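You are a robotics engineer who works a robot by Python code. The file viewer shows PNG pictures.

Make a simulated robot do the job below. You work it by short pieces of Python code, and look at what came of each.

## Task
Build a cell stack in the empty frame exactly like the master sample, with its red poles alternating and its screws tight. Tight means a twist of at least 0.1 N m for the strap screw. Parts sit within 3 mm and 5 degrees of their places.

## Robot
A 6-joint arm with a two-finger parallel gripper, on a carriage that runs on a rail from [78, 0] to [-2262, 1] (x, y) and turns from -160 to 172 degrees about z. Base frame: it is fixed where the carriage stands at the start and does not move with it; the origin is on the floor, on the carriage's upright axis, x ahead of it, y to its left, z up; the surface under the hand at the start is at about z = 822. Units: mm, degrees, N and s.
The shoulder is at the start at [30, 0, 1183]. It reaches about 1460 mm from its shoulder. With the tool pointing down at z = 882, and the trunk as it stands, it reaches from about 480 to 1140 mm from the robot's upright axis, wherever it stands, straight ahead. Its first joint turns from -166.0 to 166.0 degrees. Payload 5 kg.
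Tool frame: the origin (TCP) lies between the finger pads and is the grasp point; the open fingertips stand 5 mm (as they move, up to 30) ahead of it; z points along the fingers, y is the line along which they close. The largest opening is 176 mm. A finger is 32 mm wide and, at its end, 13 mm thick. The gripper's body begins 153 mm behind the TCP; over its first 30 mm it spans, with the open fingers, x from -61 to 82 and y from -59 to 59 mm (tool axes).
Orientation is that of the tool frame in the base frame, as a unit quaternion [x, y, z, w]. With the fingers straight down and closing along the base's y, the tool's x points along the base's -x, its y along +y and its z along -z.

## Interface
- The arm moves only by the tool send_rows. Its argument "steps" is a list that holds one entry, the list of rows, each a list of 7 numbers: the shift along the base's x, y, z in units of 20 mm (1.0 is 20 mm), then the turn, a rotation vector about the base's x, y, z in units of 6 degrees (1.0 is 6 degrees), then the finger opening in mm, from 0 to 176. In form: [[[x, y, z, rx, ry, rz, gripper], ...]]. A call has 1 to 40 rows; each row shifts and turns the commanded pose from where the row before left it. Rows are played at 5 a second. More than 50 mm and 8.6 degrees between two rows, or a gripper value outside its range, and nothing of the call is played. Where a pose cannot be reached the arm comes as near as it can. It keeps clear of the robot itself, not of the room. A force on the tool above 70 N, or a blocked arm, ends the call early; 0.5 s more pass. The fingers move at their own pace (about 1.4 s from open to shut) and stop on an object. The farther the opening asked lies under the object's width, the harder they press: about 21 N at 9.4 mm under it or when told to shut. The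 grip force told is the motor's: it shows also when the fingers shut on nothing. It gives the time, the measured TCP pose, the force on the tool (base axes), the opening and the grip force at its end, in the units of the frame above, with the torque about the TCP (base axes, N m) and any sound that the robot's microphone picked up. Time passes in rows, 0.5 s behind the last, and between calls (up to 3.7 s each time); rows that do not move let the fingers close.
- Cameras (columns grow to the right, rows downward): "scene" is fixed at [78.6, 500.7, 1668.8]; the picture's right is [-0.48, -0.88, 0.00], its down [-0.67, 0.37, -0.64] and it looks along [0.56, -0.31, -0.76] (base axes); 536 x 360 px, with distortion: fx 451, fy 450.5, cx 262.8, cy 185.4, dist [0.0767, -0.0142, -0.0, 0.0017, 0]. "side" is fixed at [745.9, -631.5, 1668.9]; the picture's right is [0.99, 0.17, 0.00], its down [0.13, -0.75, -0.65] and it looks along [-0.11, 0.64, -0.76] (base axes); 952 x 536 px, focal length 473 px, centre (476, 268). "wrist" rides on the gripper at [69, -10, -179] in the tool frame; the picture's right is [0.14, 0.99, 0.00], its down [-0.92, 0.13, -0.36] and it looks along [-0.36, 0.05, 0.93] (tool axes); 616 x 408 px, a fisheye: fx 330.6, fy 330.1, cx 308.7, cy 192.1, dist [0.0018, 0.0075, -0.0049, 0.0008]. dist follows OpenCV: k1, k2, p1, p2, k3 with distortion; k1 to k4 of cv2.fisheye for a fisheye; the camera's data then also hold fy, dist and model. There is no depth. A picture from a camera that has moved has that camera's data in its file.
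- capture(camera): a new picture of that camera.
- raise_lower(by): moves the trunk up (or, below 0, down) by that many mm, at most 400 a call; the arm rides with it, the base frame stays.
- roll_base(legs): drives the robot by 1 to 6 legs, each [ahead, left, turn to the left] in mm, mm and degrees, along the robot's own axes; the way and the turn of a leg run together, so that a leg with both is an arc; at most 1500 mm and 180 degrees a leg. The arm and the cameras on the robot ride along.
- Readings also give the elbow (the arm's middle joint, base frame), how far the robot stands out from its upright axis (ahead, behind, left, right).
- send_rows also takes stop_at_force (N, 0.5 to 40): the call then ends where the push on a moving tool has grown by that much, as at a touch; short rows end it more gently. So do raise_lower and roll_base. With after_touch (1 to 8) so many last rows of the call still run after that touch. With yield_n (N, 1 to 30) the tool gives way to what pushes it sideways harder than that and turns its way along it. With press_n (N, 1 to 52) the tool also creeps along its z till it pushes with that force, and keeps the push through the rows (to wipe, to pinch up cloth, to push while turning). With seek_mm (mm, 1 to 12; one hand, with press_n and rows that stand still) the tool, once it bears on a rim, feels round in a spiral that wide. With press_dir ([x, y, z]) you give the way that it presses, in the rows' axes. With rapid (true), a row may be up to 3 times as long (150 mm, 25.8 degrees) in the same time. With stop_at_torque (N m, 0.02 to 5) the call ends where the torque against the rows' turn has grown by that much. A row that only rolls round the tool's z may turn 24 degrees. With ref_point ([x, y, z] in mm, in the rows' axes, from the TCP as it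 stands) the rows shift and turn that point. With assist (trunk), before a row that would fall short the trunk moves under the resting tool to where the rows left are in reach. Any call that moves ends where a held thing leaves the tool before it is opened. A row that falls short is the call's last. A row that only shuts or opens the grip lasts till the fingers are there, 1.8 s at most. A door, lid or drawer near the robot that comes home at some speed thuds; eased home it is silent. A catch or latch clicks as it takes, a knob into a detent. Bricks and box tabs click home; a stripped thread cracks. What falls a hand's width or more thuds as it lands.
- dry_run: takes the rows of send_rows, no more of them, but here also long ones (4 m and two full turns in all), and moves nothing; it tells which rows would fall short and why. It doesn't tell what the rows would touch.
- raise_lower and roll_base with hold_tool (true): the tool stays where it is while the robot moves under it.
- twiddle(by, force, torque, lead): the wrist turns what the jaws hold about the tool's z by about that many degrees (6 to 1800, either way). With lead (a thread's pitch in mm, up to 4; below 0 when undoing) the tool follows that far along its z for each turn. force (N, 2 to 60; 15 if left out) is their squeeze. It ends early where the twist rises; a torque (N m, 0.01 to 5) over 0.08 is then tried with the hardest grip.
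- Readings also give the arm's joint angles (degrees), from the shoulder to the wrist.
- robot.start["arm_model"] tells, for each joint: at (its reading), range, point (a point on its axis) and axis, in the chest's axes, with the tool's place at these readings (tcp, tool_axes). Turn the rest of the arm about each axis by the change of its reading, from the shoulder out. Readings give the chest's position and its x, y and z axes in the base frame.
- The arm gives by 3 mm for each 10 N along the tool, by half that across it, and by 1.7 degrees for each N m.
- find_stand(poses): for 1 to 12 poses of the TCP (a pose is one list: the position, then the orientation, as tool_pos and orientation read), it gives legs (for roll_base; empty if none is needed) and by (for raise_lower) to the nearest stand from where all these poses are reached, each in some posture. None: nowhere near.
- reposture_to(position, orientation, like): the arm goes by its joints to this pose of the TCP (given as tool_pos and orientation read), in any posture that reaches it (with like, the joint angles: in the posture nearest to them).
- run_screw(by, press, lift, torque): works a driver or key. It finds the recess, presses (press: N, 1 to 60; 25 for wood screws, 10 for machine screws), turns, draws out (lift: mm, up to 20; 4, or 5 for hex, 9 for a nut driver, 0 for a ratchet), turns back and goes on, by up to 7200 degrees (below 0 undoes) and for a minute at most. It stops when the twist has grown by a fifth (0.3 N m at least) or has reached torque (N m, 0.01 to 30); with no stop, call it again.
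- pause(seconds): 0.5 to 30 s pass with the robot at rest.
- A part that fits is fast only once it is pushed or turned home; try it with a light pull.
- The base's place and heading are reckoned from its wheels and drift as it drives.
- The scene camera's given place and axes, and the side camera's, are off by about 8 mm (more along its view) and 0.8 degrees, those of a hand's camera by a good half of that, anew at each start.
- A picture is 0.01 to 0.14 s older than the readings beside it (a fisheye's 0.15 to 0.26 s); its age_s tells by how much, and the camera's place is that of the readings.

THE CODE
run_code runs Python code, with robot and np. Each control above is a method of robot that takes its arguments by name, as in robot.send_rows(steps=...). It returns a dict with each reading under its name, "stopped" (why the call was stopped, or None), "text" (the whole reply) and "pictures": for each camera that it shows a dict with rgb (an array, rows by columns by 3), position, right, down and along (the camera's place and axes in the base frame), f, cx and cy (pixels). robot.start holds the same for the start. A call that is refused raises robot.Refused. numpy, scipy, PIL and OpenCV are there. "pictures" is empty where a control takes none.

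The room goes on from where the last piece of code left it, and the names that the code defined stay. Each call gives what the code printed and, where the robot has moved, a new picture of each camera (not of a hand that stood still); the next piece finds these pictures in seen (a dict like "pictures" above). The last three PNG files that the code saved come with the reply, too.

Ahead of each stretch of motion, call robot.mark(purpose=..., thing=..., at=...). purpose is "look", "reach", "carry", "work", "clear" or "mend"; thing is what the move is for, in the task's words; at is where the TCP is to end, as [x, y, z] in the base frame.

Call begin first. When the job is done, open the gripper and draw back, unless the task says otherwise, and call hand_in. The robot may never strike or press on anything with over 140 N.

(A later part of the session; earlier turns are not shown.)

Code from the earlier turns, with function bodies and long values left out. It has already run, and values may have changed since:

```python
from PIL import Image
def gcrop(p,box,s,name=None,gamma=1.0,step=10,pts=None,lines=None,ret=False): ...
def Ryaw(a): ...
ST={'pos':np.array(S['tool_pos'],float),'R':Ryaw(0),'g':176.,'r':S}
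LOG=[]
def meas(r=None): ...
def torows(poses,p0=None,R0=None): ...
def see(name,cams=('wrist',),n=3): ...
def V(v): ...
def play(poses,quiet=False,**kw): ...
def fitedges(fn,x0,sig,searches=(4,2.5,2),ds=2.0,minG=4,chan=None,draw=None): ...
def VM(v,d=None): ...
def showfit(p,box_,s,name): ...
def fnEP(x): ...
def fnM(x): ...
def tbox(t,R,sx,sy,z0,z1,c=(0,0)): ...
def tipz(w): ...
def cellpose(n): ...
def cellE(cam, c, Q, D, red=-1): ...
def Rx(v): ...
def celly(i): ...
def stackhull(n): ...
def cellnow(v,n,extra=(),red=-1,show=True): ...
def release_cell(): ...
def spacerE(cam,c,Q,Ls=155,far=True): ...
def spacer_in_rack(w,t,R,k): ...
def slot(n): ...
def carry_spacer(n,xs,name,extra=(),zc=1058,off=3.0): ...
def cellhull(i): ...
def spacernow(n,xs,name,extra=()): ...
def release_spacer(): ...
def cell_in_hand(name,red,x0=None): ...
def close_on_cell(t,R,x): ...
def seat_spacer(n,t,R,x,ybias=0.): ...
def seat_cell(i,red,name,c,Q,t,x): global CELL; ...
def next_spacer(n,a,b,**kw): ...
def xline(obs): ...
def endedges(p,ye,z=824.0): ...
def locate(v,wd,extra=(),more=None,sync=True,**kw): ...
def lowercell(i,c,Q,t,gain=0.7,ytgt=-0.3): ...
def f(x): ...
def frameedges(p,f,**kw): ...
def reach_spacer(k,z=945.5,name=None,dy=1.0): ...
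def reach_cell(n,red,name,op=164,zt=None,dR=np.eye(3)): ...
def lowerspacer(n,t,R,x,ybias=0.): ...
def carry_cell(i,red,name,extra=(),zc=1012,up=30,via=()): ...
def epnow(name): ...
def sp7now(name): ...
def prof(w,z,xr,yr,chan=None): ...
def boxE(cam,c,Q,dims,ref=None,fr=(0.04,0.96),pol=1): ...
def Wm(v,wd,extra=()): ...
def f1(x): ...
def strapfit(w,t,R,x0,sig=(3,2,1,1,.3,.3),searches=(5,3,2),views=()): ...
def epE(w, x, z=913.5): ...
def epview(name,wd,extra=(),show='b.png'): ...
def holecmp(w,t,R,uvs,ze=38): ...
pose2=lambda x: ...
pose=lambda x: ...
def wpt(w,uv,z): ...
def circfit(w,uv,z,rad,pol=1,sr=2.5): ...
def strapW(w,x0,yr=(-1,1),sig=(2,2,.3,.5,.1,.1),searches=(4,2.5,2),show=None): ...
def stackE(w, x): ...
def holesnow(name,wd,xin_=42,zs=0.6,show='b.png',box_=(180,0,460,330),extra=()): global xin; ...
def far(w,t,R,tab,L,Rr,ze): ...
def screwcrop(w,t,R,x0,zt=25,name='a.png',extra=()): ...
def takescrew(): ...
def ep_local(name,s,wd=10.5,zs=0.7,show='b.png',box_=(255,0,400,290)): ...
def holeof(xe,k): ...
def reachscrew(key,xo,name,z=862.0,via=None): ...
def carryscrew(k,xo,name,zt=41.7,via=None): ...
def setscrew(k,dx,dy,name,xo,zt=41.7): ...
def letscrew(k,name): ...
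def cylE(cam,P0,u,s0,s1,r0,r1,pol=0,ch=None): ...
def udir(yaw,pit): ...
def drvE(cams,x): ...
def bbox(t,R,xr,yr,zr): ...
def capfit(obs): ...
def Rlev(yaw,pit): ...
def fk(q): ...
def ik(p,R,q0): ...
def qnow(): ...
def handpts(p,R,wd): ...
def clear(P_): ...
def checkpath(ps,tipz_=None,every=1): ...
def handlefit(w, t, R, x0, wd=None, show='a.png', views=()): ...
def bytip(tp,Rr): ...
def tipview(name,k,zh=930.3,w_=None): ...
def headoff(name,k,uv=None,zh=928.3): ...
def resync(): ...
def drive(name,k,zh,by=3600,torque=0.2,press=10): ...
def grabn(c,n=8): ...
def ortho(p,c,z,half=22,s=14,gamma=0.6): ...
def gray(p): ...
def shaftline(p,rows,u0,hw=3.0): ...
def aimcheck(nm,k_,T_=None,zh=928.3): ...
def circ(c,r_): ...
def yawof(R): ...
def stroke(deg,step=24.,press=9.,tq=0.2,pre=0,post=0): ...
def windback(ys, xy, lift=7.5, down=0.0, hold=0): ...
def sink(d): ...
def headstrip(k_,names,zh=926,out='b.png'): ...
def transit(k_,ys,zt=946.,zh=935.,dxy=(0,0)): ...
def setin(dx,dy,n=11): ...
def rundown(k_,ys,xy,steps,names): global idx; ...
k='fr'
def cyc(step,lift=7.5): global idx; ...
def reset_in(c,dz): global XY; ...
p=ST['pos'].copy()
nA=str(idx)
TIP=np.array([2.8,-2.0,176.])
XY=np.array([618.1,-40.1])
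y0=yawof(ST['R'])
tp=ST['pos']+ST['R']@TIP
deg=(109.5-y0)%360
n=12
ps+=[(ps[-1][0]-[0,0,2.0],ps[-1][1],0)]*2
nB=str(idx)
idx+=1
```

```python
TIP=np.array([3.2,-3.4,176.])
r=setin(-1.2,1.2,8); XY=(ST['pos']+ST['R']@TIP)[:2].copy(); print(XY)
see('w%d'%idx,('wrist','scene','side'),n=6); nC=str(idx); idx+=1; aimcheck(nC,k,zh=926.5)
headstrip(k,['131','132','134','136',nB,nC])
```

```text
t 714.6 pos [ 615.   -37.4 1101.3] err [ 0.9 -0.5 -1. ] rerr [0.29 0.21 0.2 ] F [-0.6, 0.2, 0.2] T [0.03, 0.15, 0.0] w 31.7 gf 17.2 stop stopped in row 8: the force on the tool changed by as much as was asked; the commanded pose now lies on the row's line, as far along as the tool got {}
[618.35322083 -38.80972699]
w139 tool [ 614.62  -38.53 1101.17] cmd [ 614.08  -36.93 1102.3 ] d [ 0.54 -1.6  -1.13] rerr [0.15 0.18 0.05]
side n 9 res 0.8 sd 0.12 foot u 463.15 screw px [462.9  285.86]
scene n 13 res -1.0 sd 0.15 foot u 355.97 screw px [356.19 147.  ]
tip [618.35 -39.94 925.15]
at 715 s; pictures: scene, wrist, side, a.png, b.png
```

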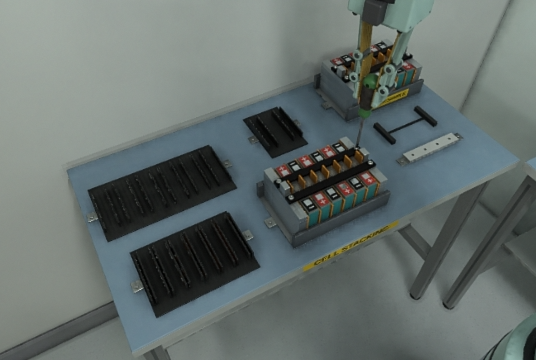

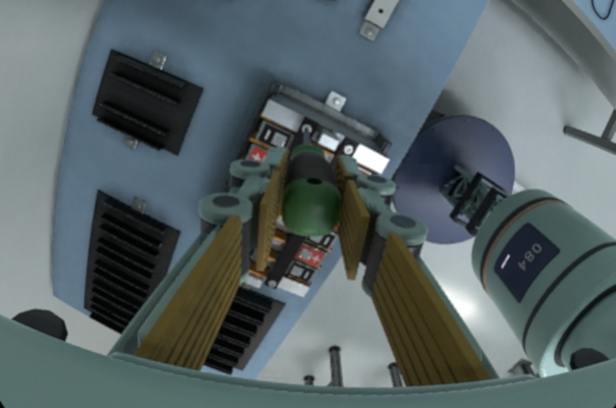

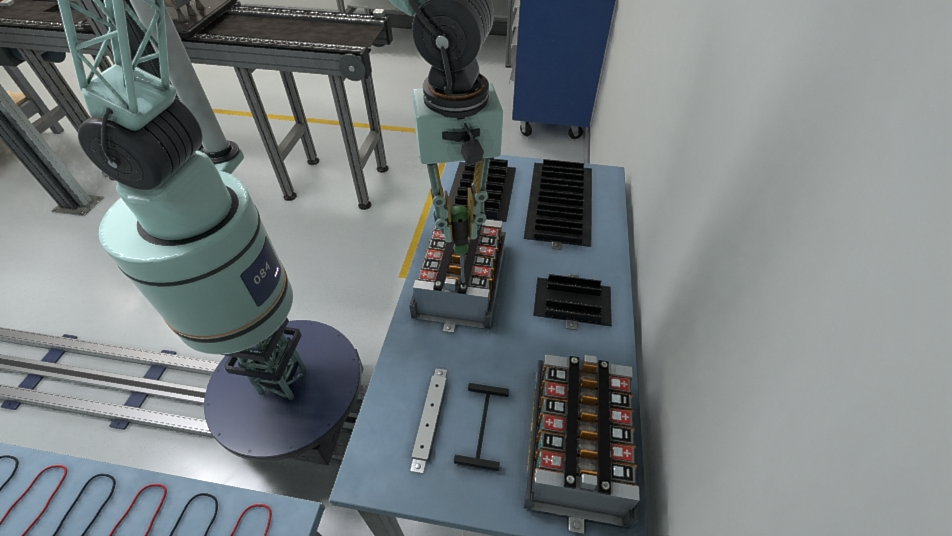

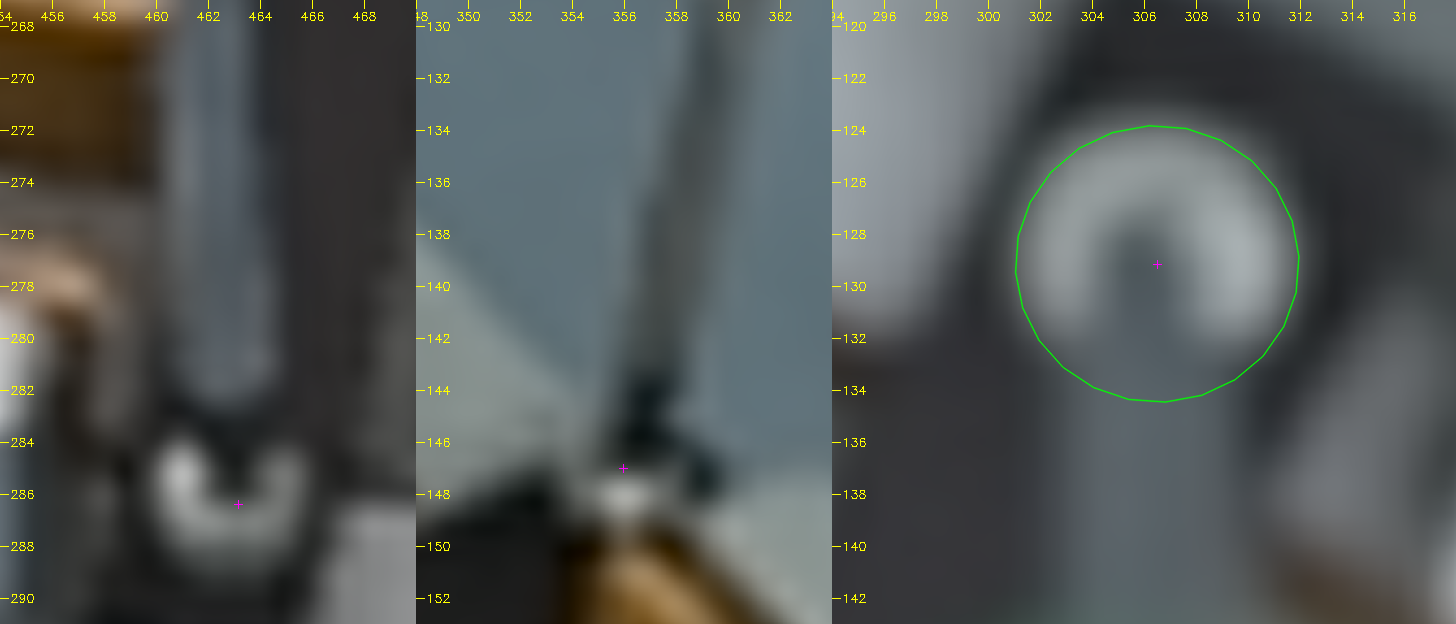

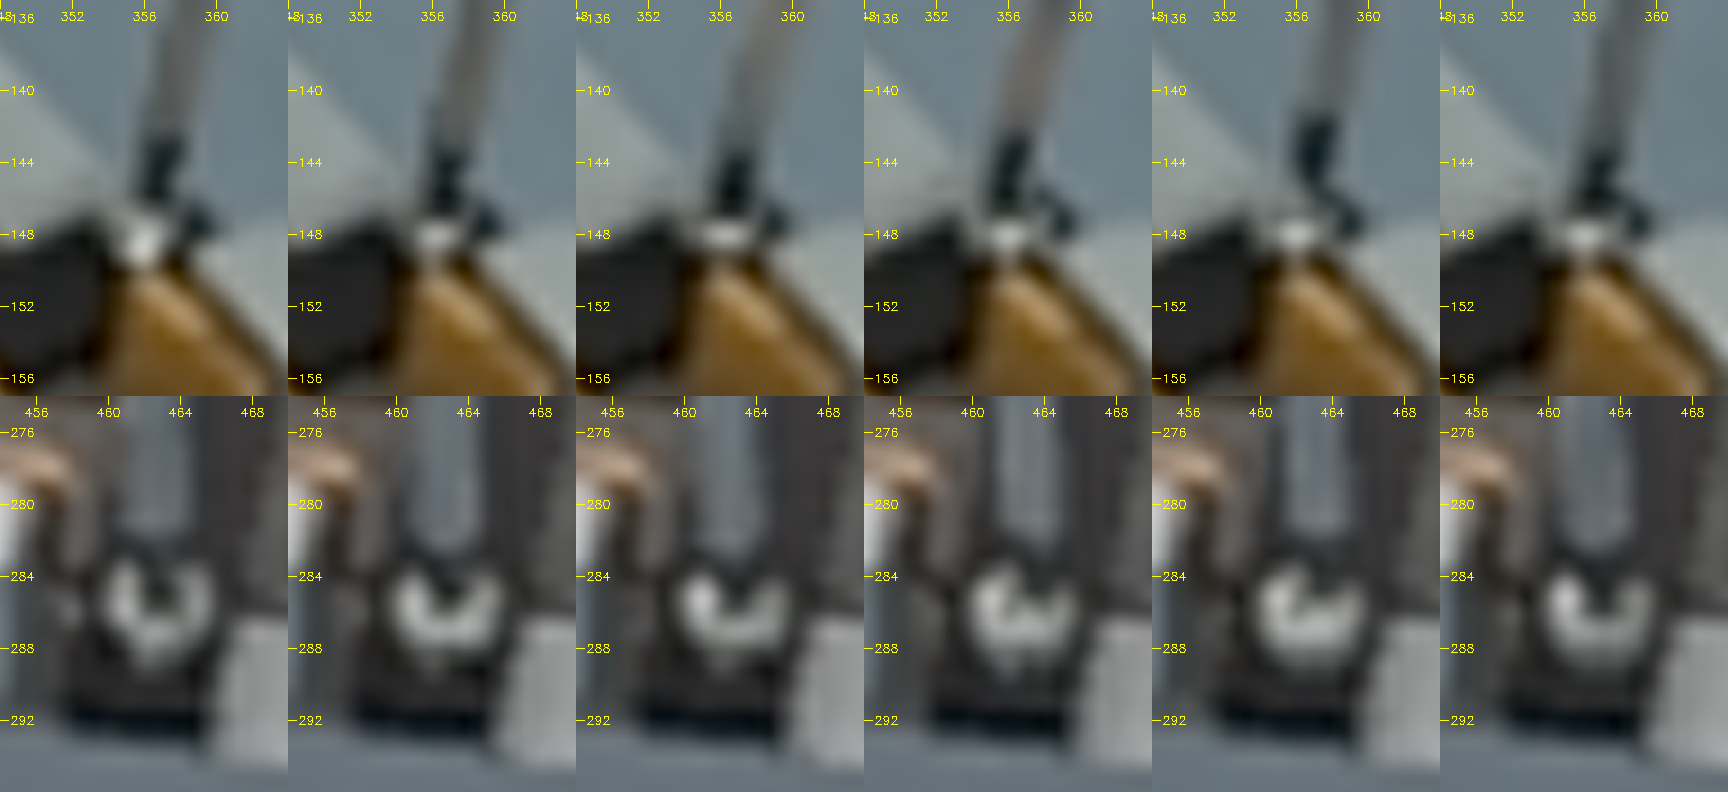

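```python
def stroke(deg,step=24.,press=9.,tq=0.2,pre=0,post=0,d=(0,0)):
    y0=yawof(ST['R']); tp=ST['pos']+ST['R']@TIP+np.r_[d,0]; n=int(np.ceil(deg/step-1e-9))
    ps=[(bytip(tp,ST['R']),ST['R'],0)]*pre+[(bytip(tp,Ryaw(y0-deg*i/n)),Ryaw(y0-deg*i/n),0) for i in range(1,n+1)]
    ps+=[ps[-1]]*post
    r=robot.send_rows(steps=[torows(ps)],press_n=press,stop_at_torque=tq); ST['r']=r; LOG.append(r['text'])
    pm,Rm=meas(r); Rn=Ryaw(yawof(Rm)) if r['stopped'] else ps[-1][1]
    p=bytip(tp,Rn); p[2]=pm[2]+0.5-0.3*max(r['force'][2]+1,0); ST['pos'],ST['R']=p,Rn
    print('t',r['clock'],'pos',pm,'yaw',yawof(Rm).round(1),'j6',r['joint angles'][-1],'F',r['force'],'T',r['torque'],'lean',np.degrees(Rm[:2,2]).round(2),'w',r['width'],r['gripper_force'],'stop',r['stopped'],{k:r[k] for k in r if 'sound' in k or 'heard' in k})
    return r
r=stroke(272,13,9,0.2,pre=1,d=(-0.5,0)); XY=(ST['pos']+ST['R']@TIP)[:2].copy()
see('w%d'%idx,('wrist','scene','side'),n=6); nD=str(idx); idx+=1; aimcheck(nD,k,zh=925.5)
headstrip(k,['131','132','134','136',nC,nD])
Image.fromarray(np.hstack([gcrop(V('w'+n),(280,105,340,240),7,None,0.6,step=10,ret=True) for n in ('136',nC,nD)])).save('c.png')
```

```text
t 719.8 pos [ 617.2  -43.5 1099.9] yaw -162.5 j6 157.7 F [-0.9, 1.2, 7.2] T [0.06, 0.15, 0.03] lean [-0.28  0.31] w 31.7 17.2 stop None {}
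w140 tool [ 617.32  -43.65 1098.61] cmd [ 615.82  -43.01 1097.94] d [ 1.5  -0.64  0.67] rerr [0.39 0.29 0.07]
side n 13 res 0.1 sd 0.24 foot u 462.67 screw px [462.91 286.17]
scene n 15 res -0.15 sd 0.19 foot u 356.12 screw px [356.12 147.31]
tip [618.47 -38.25 922.64]
at 720 s; pictures: scene, wrist, side, a.png, b.png, c.png
```

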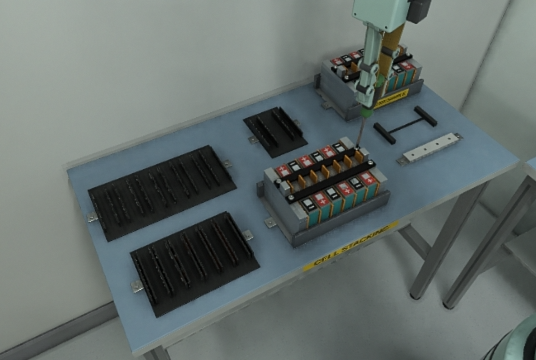

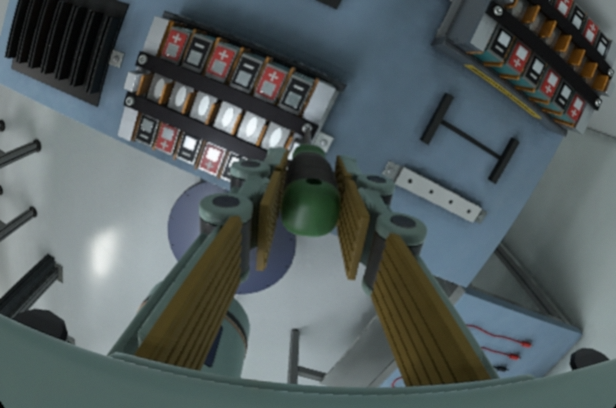

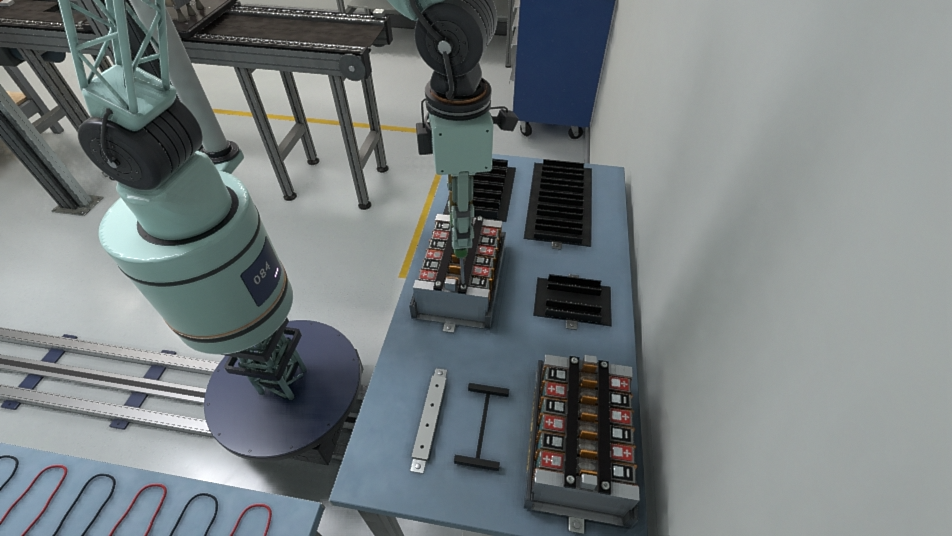

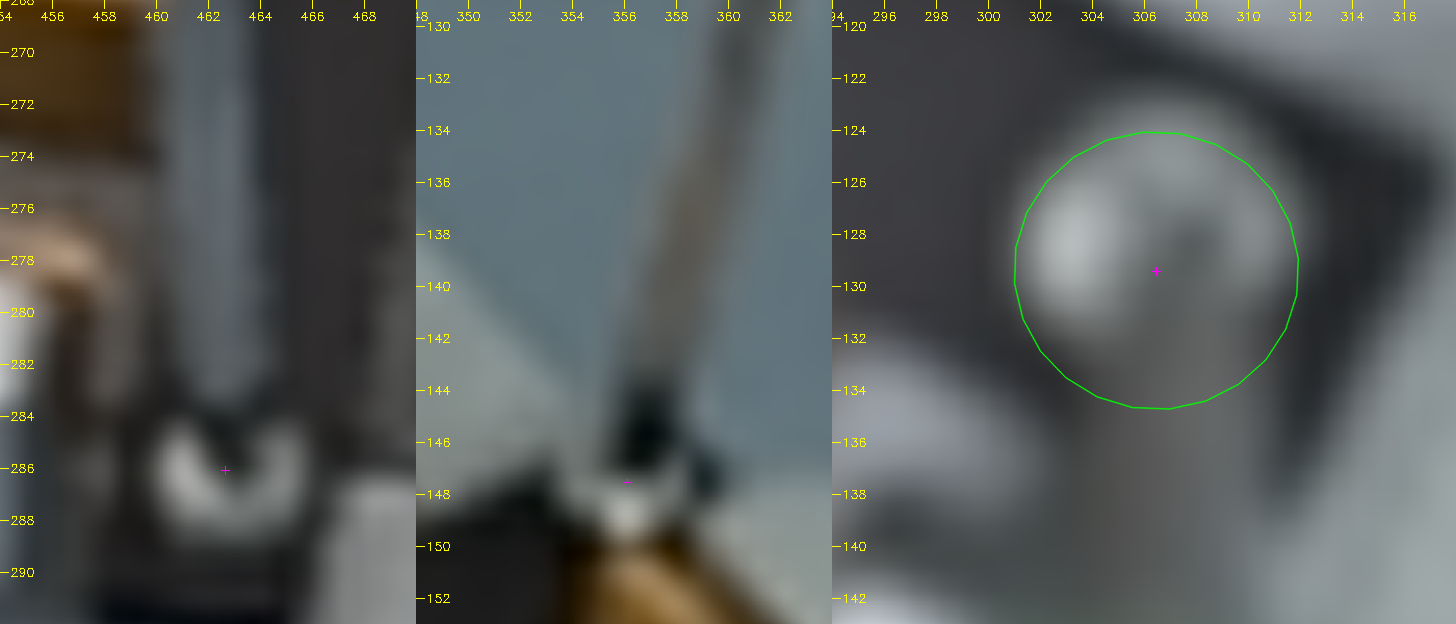

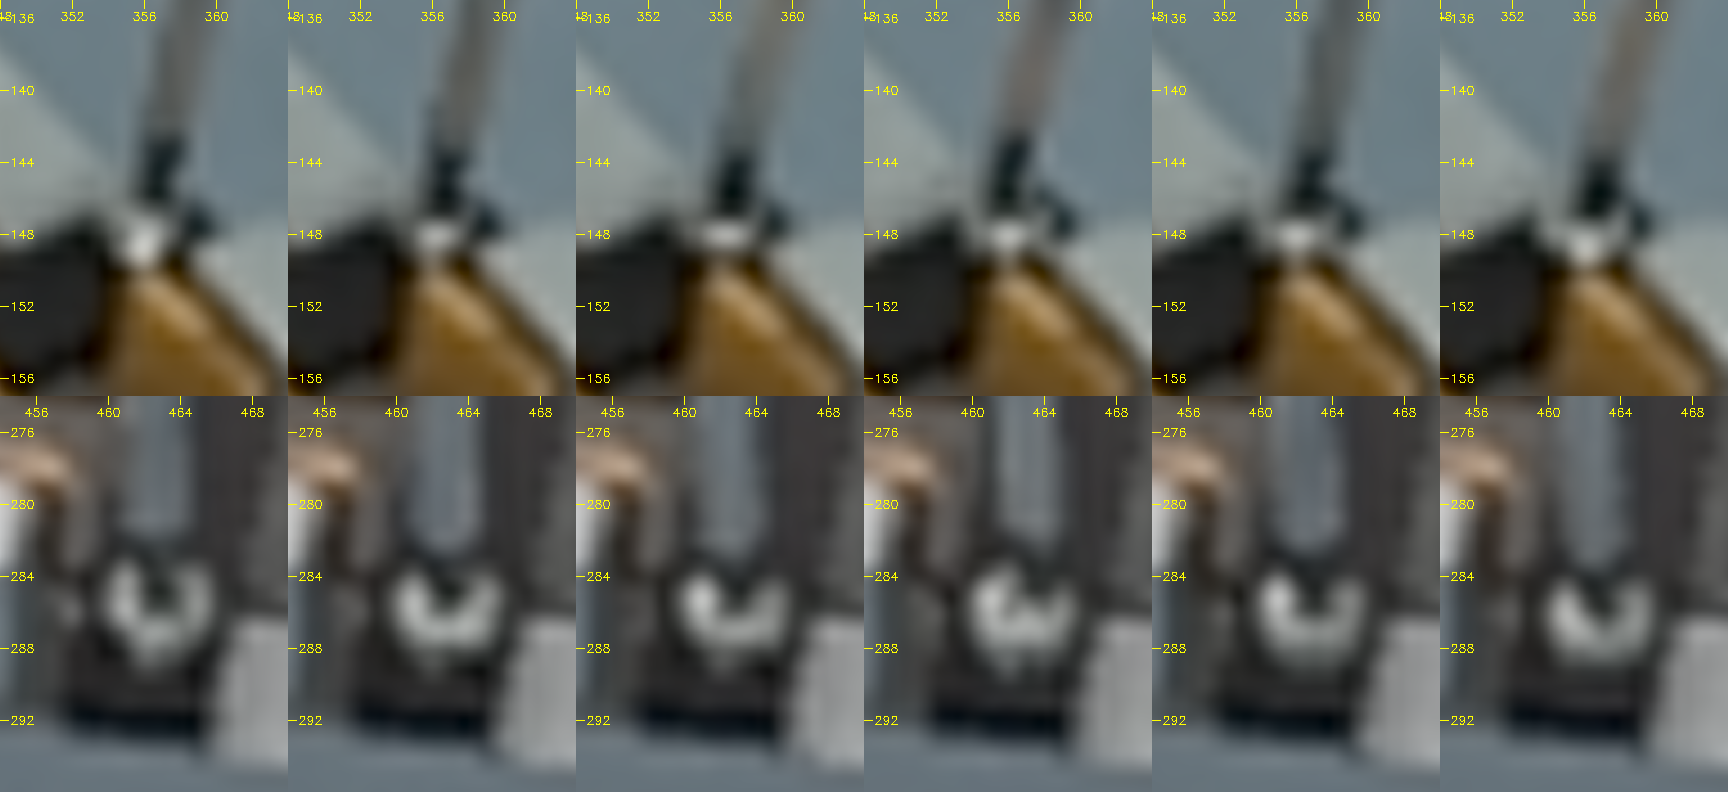

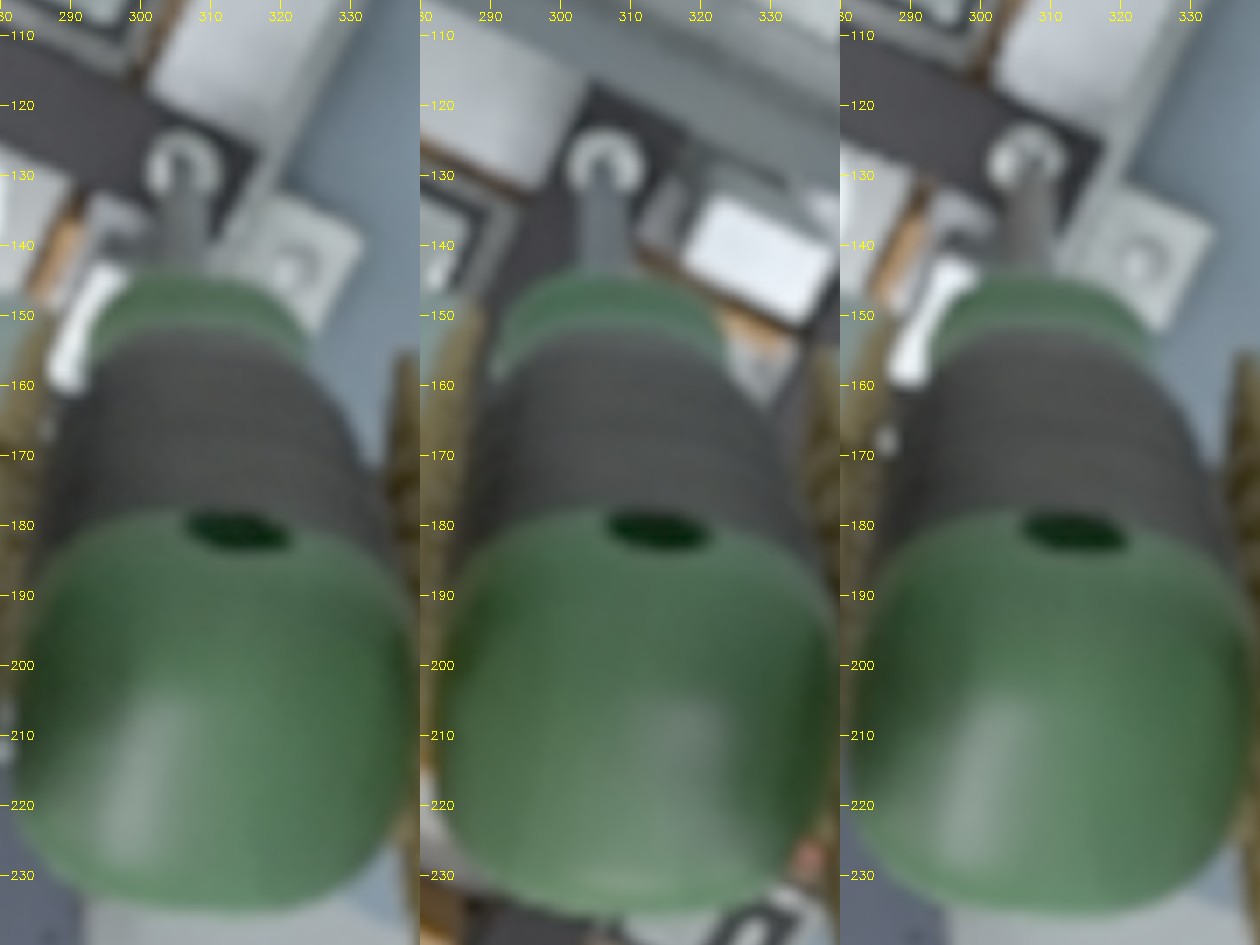

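```python
TIP=np.array([3.5,-3.0,176.])
def windback2(ys,xy,lift=9.,down=2.,step=23.):
    y0=yawof(ST['R']); tp=ST['pos']+ST['R']@TIP; deg=(ys-y0)%360; n=int(np.ceil(deg/step)); ps=[]
    for f in (0.5,1.0): ps.append((bytip(tp+[0,0,lift*f],ST['R']),ST['R'],0))
    for i in range(1,n+1):
        Ri=Ryaw(y0+deg*i/n); q=np.r_[tp[:2]+(np.array(xy)-tp[:2])*i/n,tp[2]+lift]; ps.append((bytip(q,Ri),Ri,0))
    ps+=[(bytip(q-[0,0,down*f],Ri),Ri,0) for f in (0.7,1.0)]
    try: return play(ps)
    except robot.Refused as e: print(e); return play(ps,rapid=True)
r=windback2(109.5,XY)
see('w%d'%idx,('wrist','scene','side'),n=6); nB=str(idx); idx+=1; aimcheck(nB,k,zh=925.5)
Image.fromarray(np.hstack([gcrop(V('w'+n),(280,105,340,240),7,None,0.6,step=10,ret=True) for n in (nC,nD,nB)])).save('c.png')
headstrip(k,['127','138',nC,nD,nB])
```

```text
t 723.9 pos [ 615.4  -37.8 1101.2] err [ 1.5 -1.3 -3.7] rerr [ 0.19 -0.13 -0.12] F [-0.1, 0.0, -1.7] T [0.0, 0.05, 0.0] w 31.7 gf 16.7 stop None {}
w141 tool [ 615.65  -37.54 1102.18] cmd [ 613.86  -36.51 1104.94] d [ 1.8  -1.03 -2.76] rerr [ 0.23 -0.13 -0.22]
side n 13 res 0.0 sd 0.1 foot u 463.24 screw px [462.91 286.17]
scene n 10 res -0.33 sd 0.15 foot u 355.86 screw px [356.12 147.31]
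tip [620.03 -39.15 926.18]
at 724 s; pictures: scene, wrist, side, a.png, c.png, b.png
```

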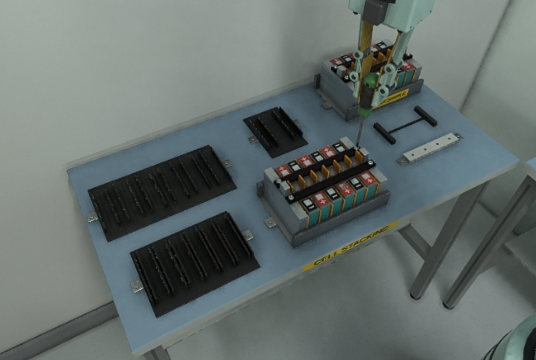

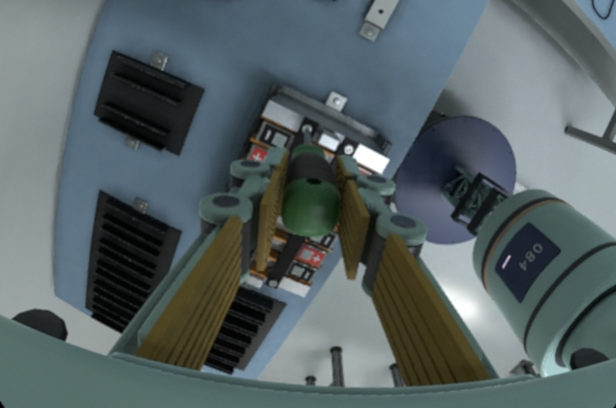

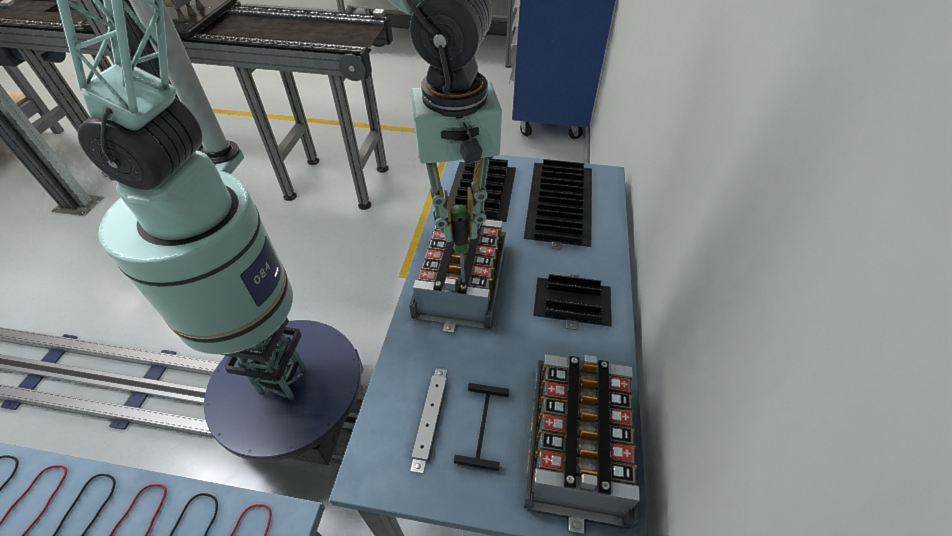

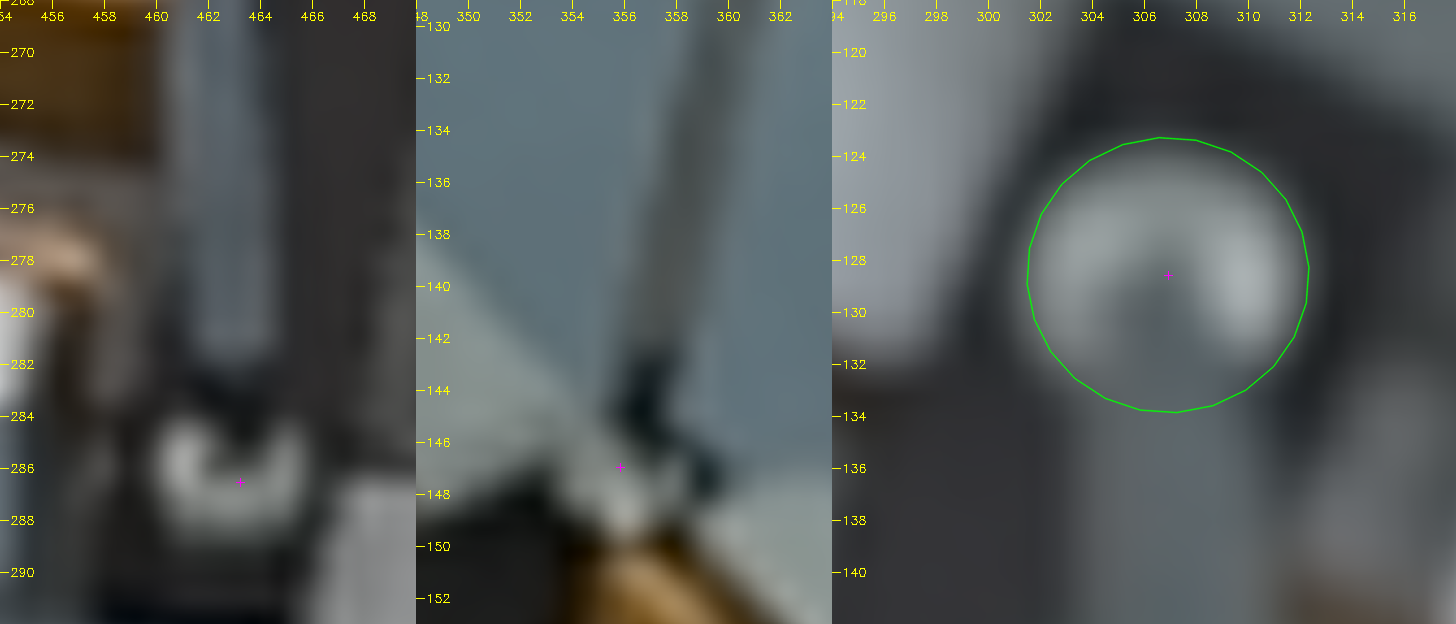

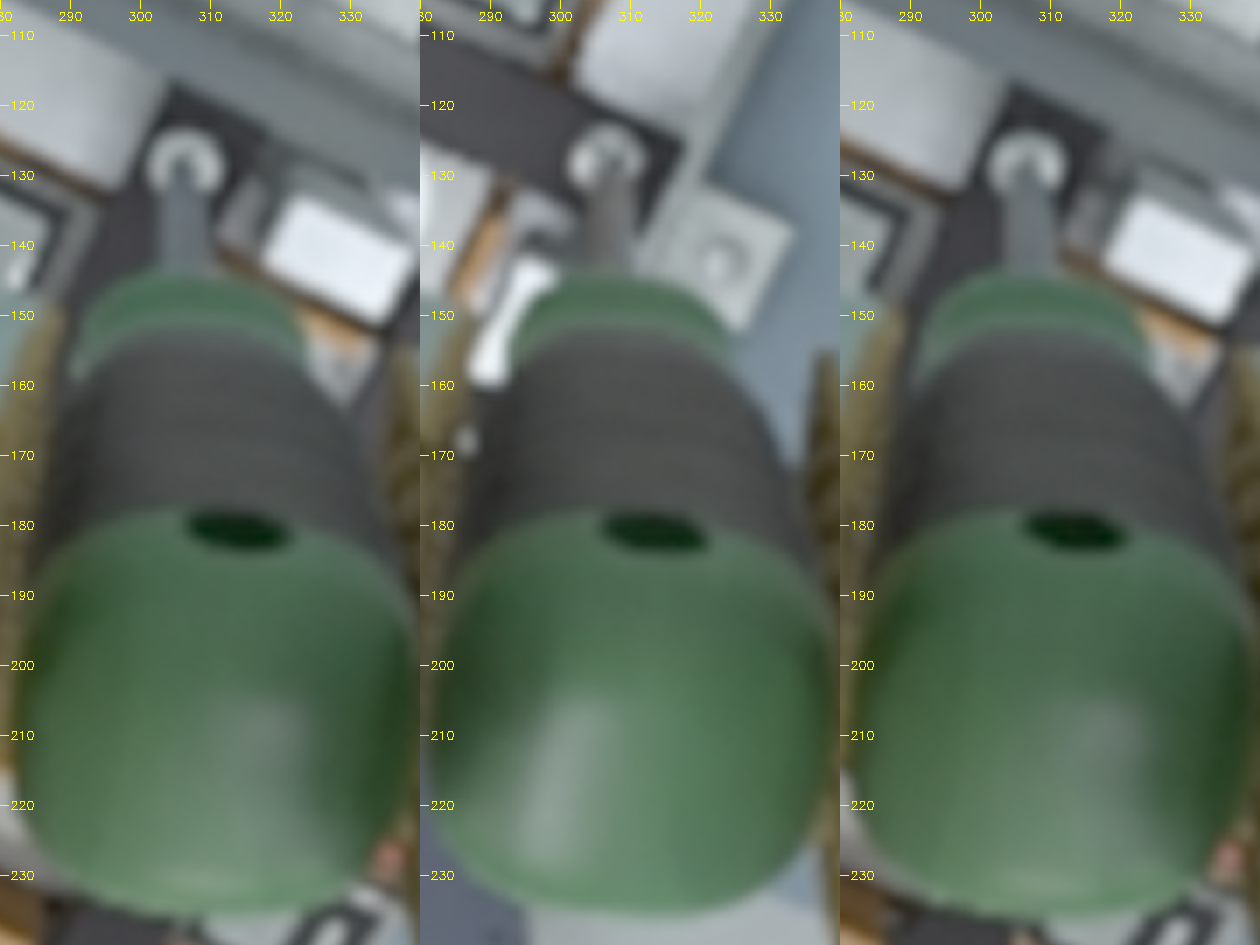

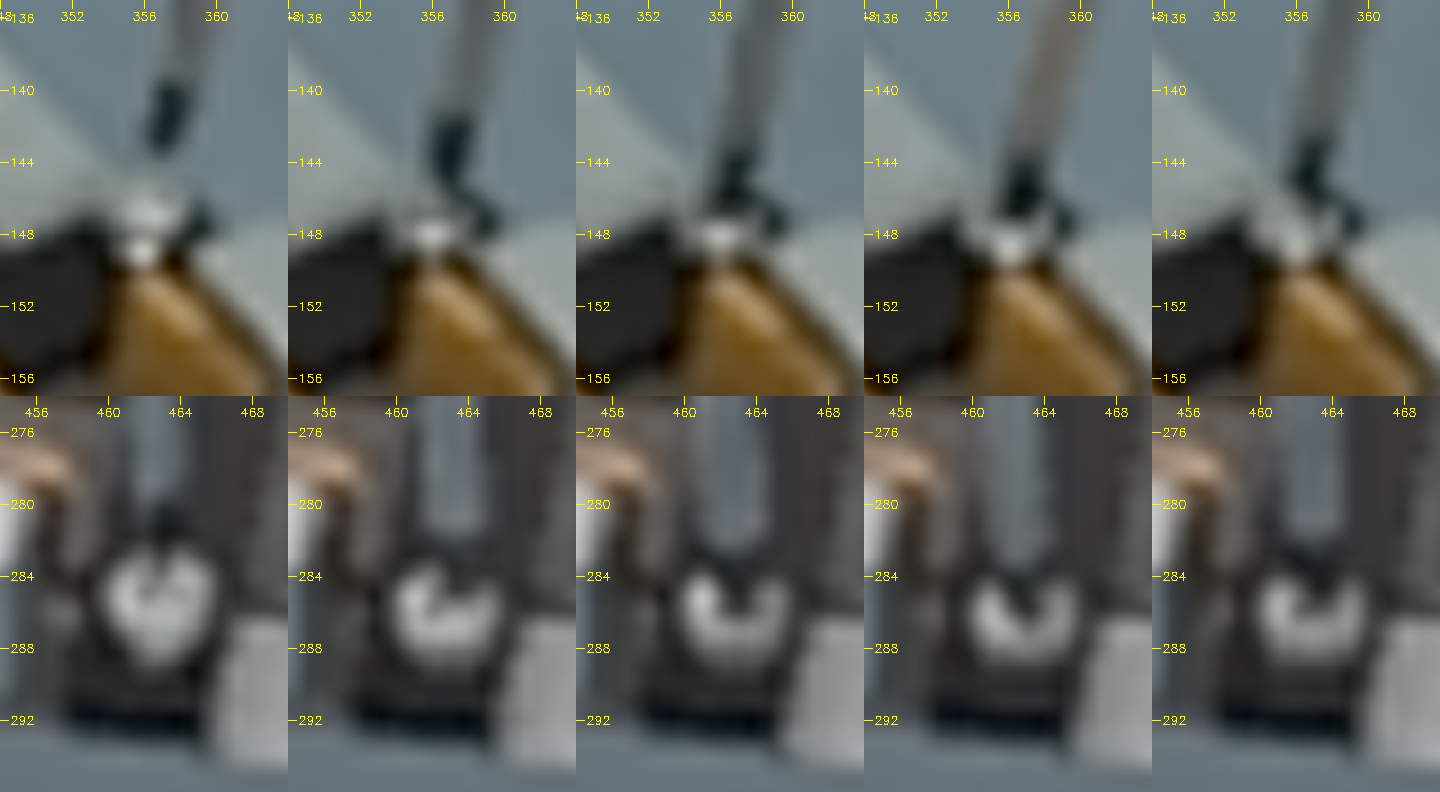

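```python
p=ST['pos'].copy(); r=play([(p+[-0.4,0,-1.6],ST['R'],0),(p+[-0.4,0,-3.2],ST['R'],0)])
r=stroke(272,12,9,0.2,pre=1); XY=(ST['pos']+ST['R']@TIP)[:2].copy()
see('w%d'%idx,('wrist','scene','side'),n=6); nE=str(idx); idx+=1; aimcheck(nE,k,zh=925)
headstrip(k,['127','138',nC,nD,nB,nE])
Image.fromarray(np.hstack([gcrop(V('w'+n),(280,105,340,240),7,None,0.6,step=10,ret=True) for n in (nD,nB,nE)])).save('c.png')
```

```text
t 724.7 pos [ 614.6  -37.7 1099.7] err [ 1.1 -1.2 -2. ] rerr [0.48 0.08 0.2 ] F [0.6, 1.5, 0.1] T [0.15, 0.01, 0.01] w 31.7 gf 16.6 stop None {}
t 731.0 pos [ 618.5  -43.8 1098.5] yaw -104.8 j6 101.1 F [0.6, 0.2, -0.2] T [-0.02, -0.05, 0.0] lean [-0.27 -0.21] w 31.7 16.8 stop stopped in row 20: the torque grew by the amount asked; the commanded pose is now the measured one {}
w142 tool [ 619.35  -44.45 1099.56] cmd [ 619.46  -42.96 1098.76] d [-0.11 -1.49  0.8 ] rerr [-0.18  0.29  0.02]
side n 14 res 1.0 sd 0.09 foot u 462.35 screw px [462.92 286.33]
scene n 17 res -1.1 sd 0.35 foot u 356.59 screw px [356.09 147.46]
tip [616.44 -40.84 923.56]
at 731 s; pictures: scene, wrist, side, a.png, b.png, c.png
```

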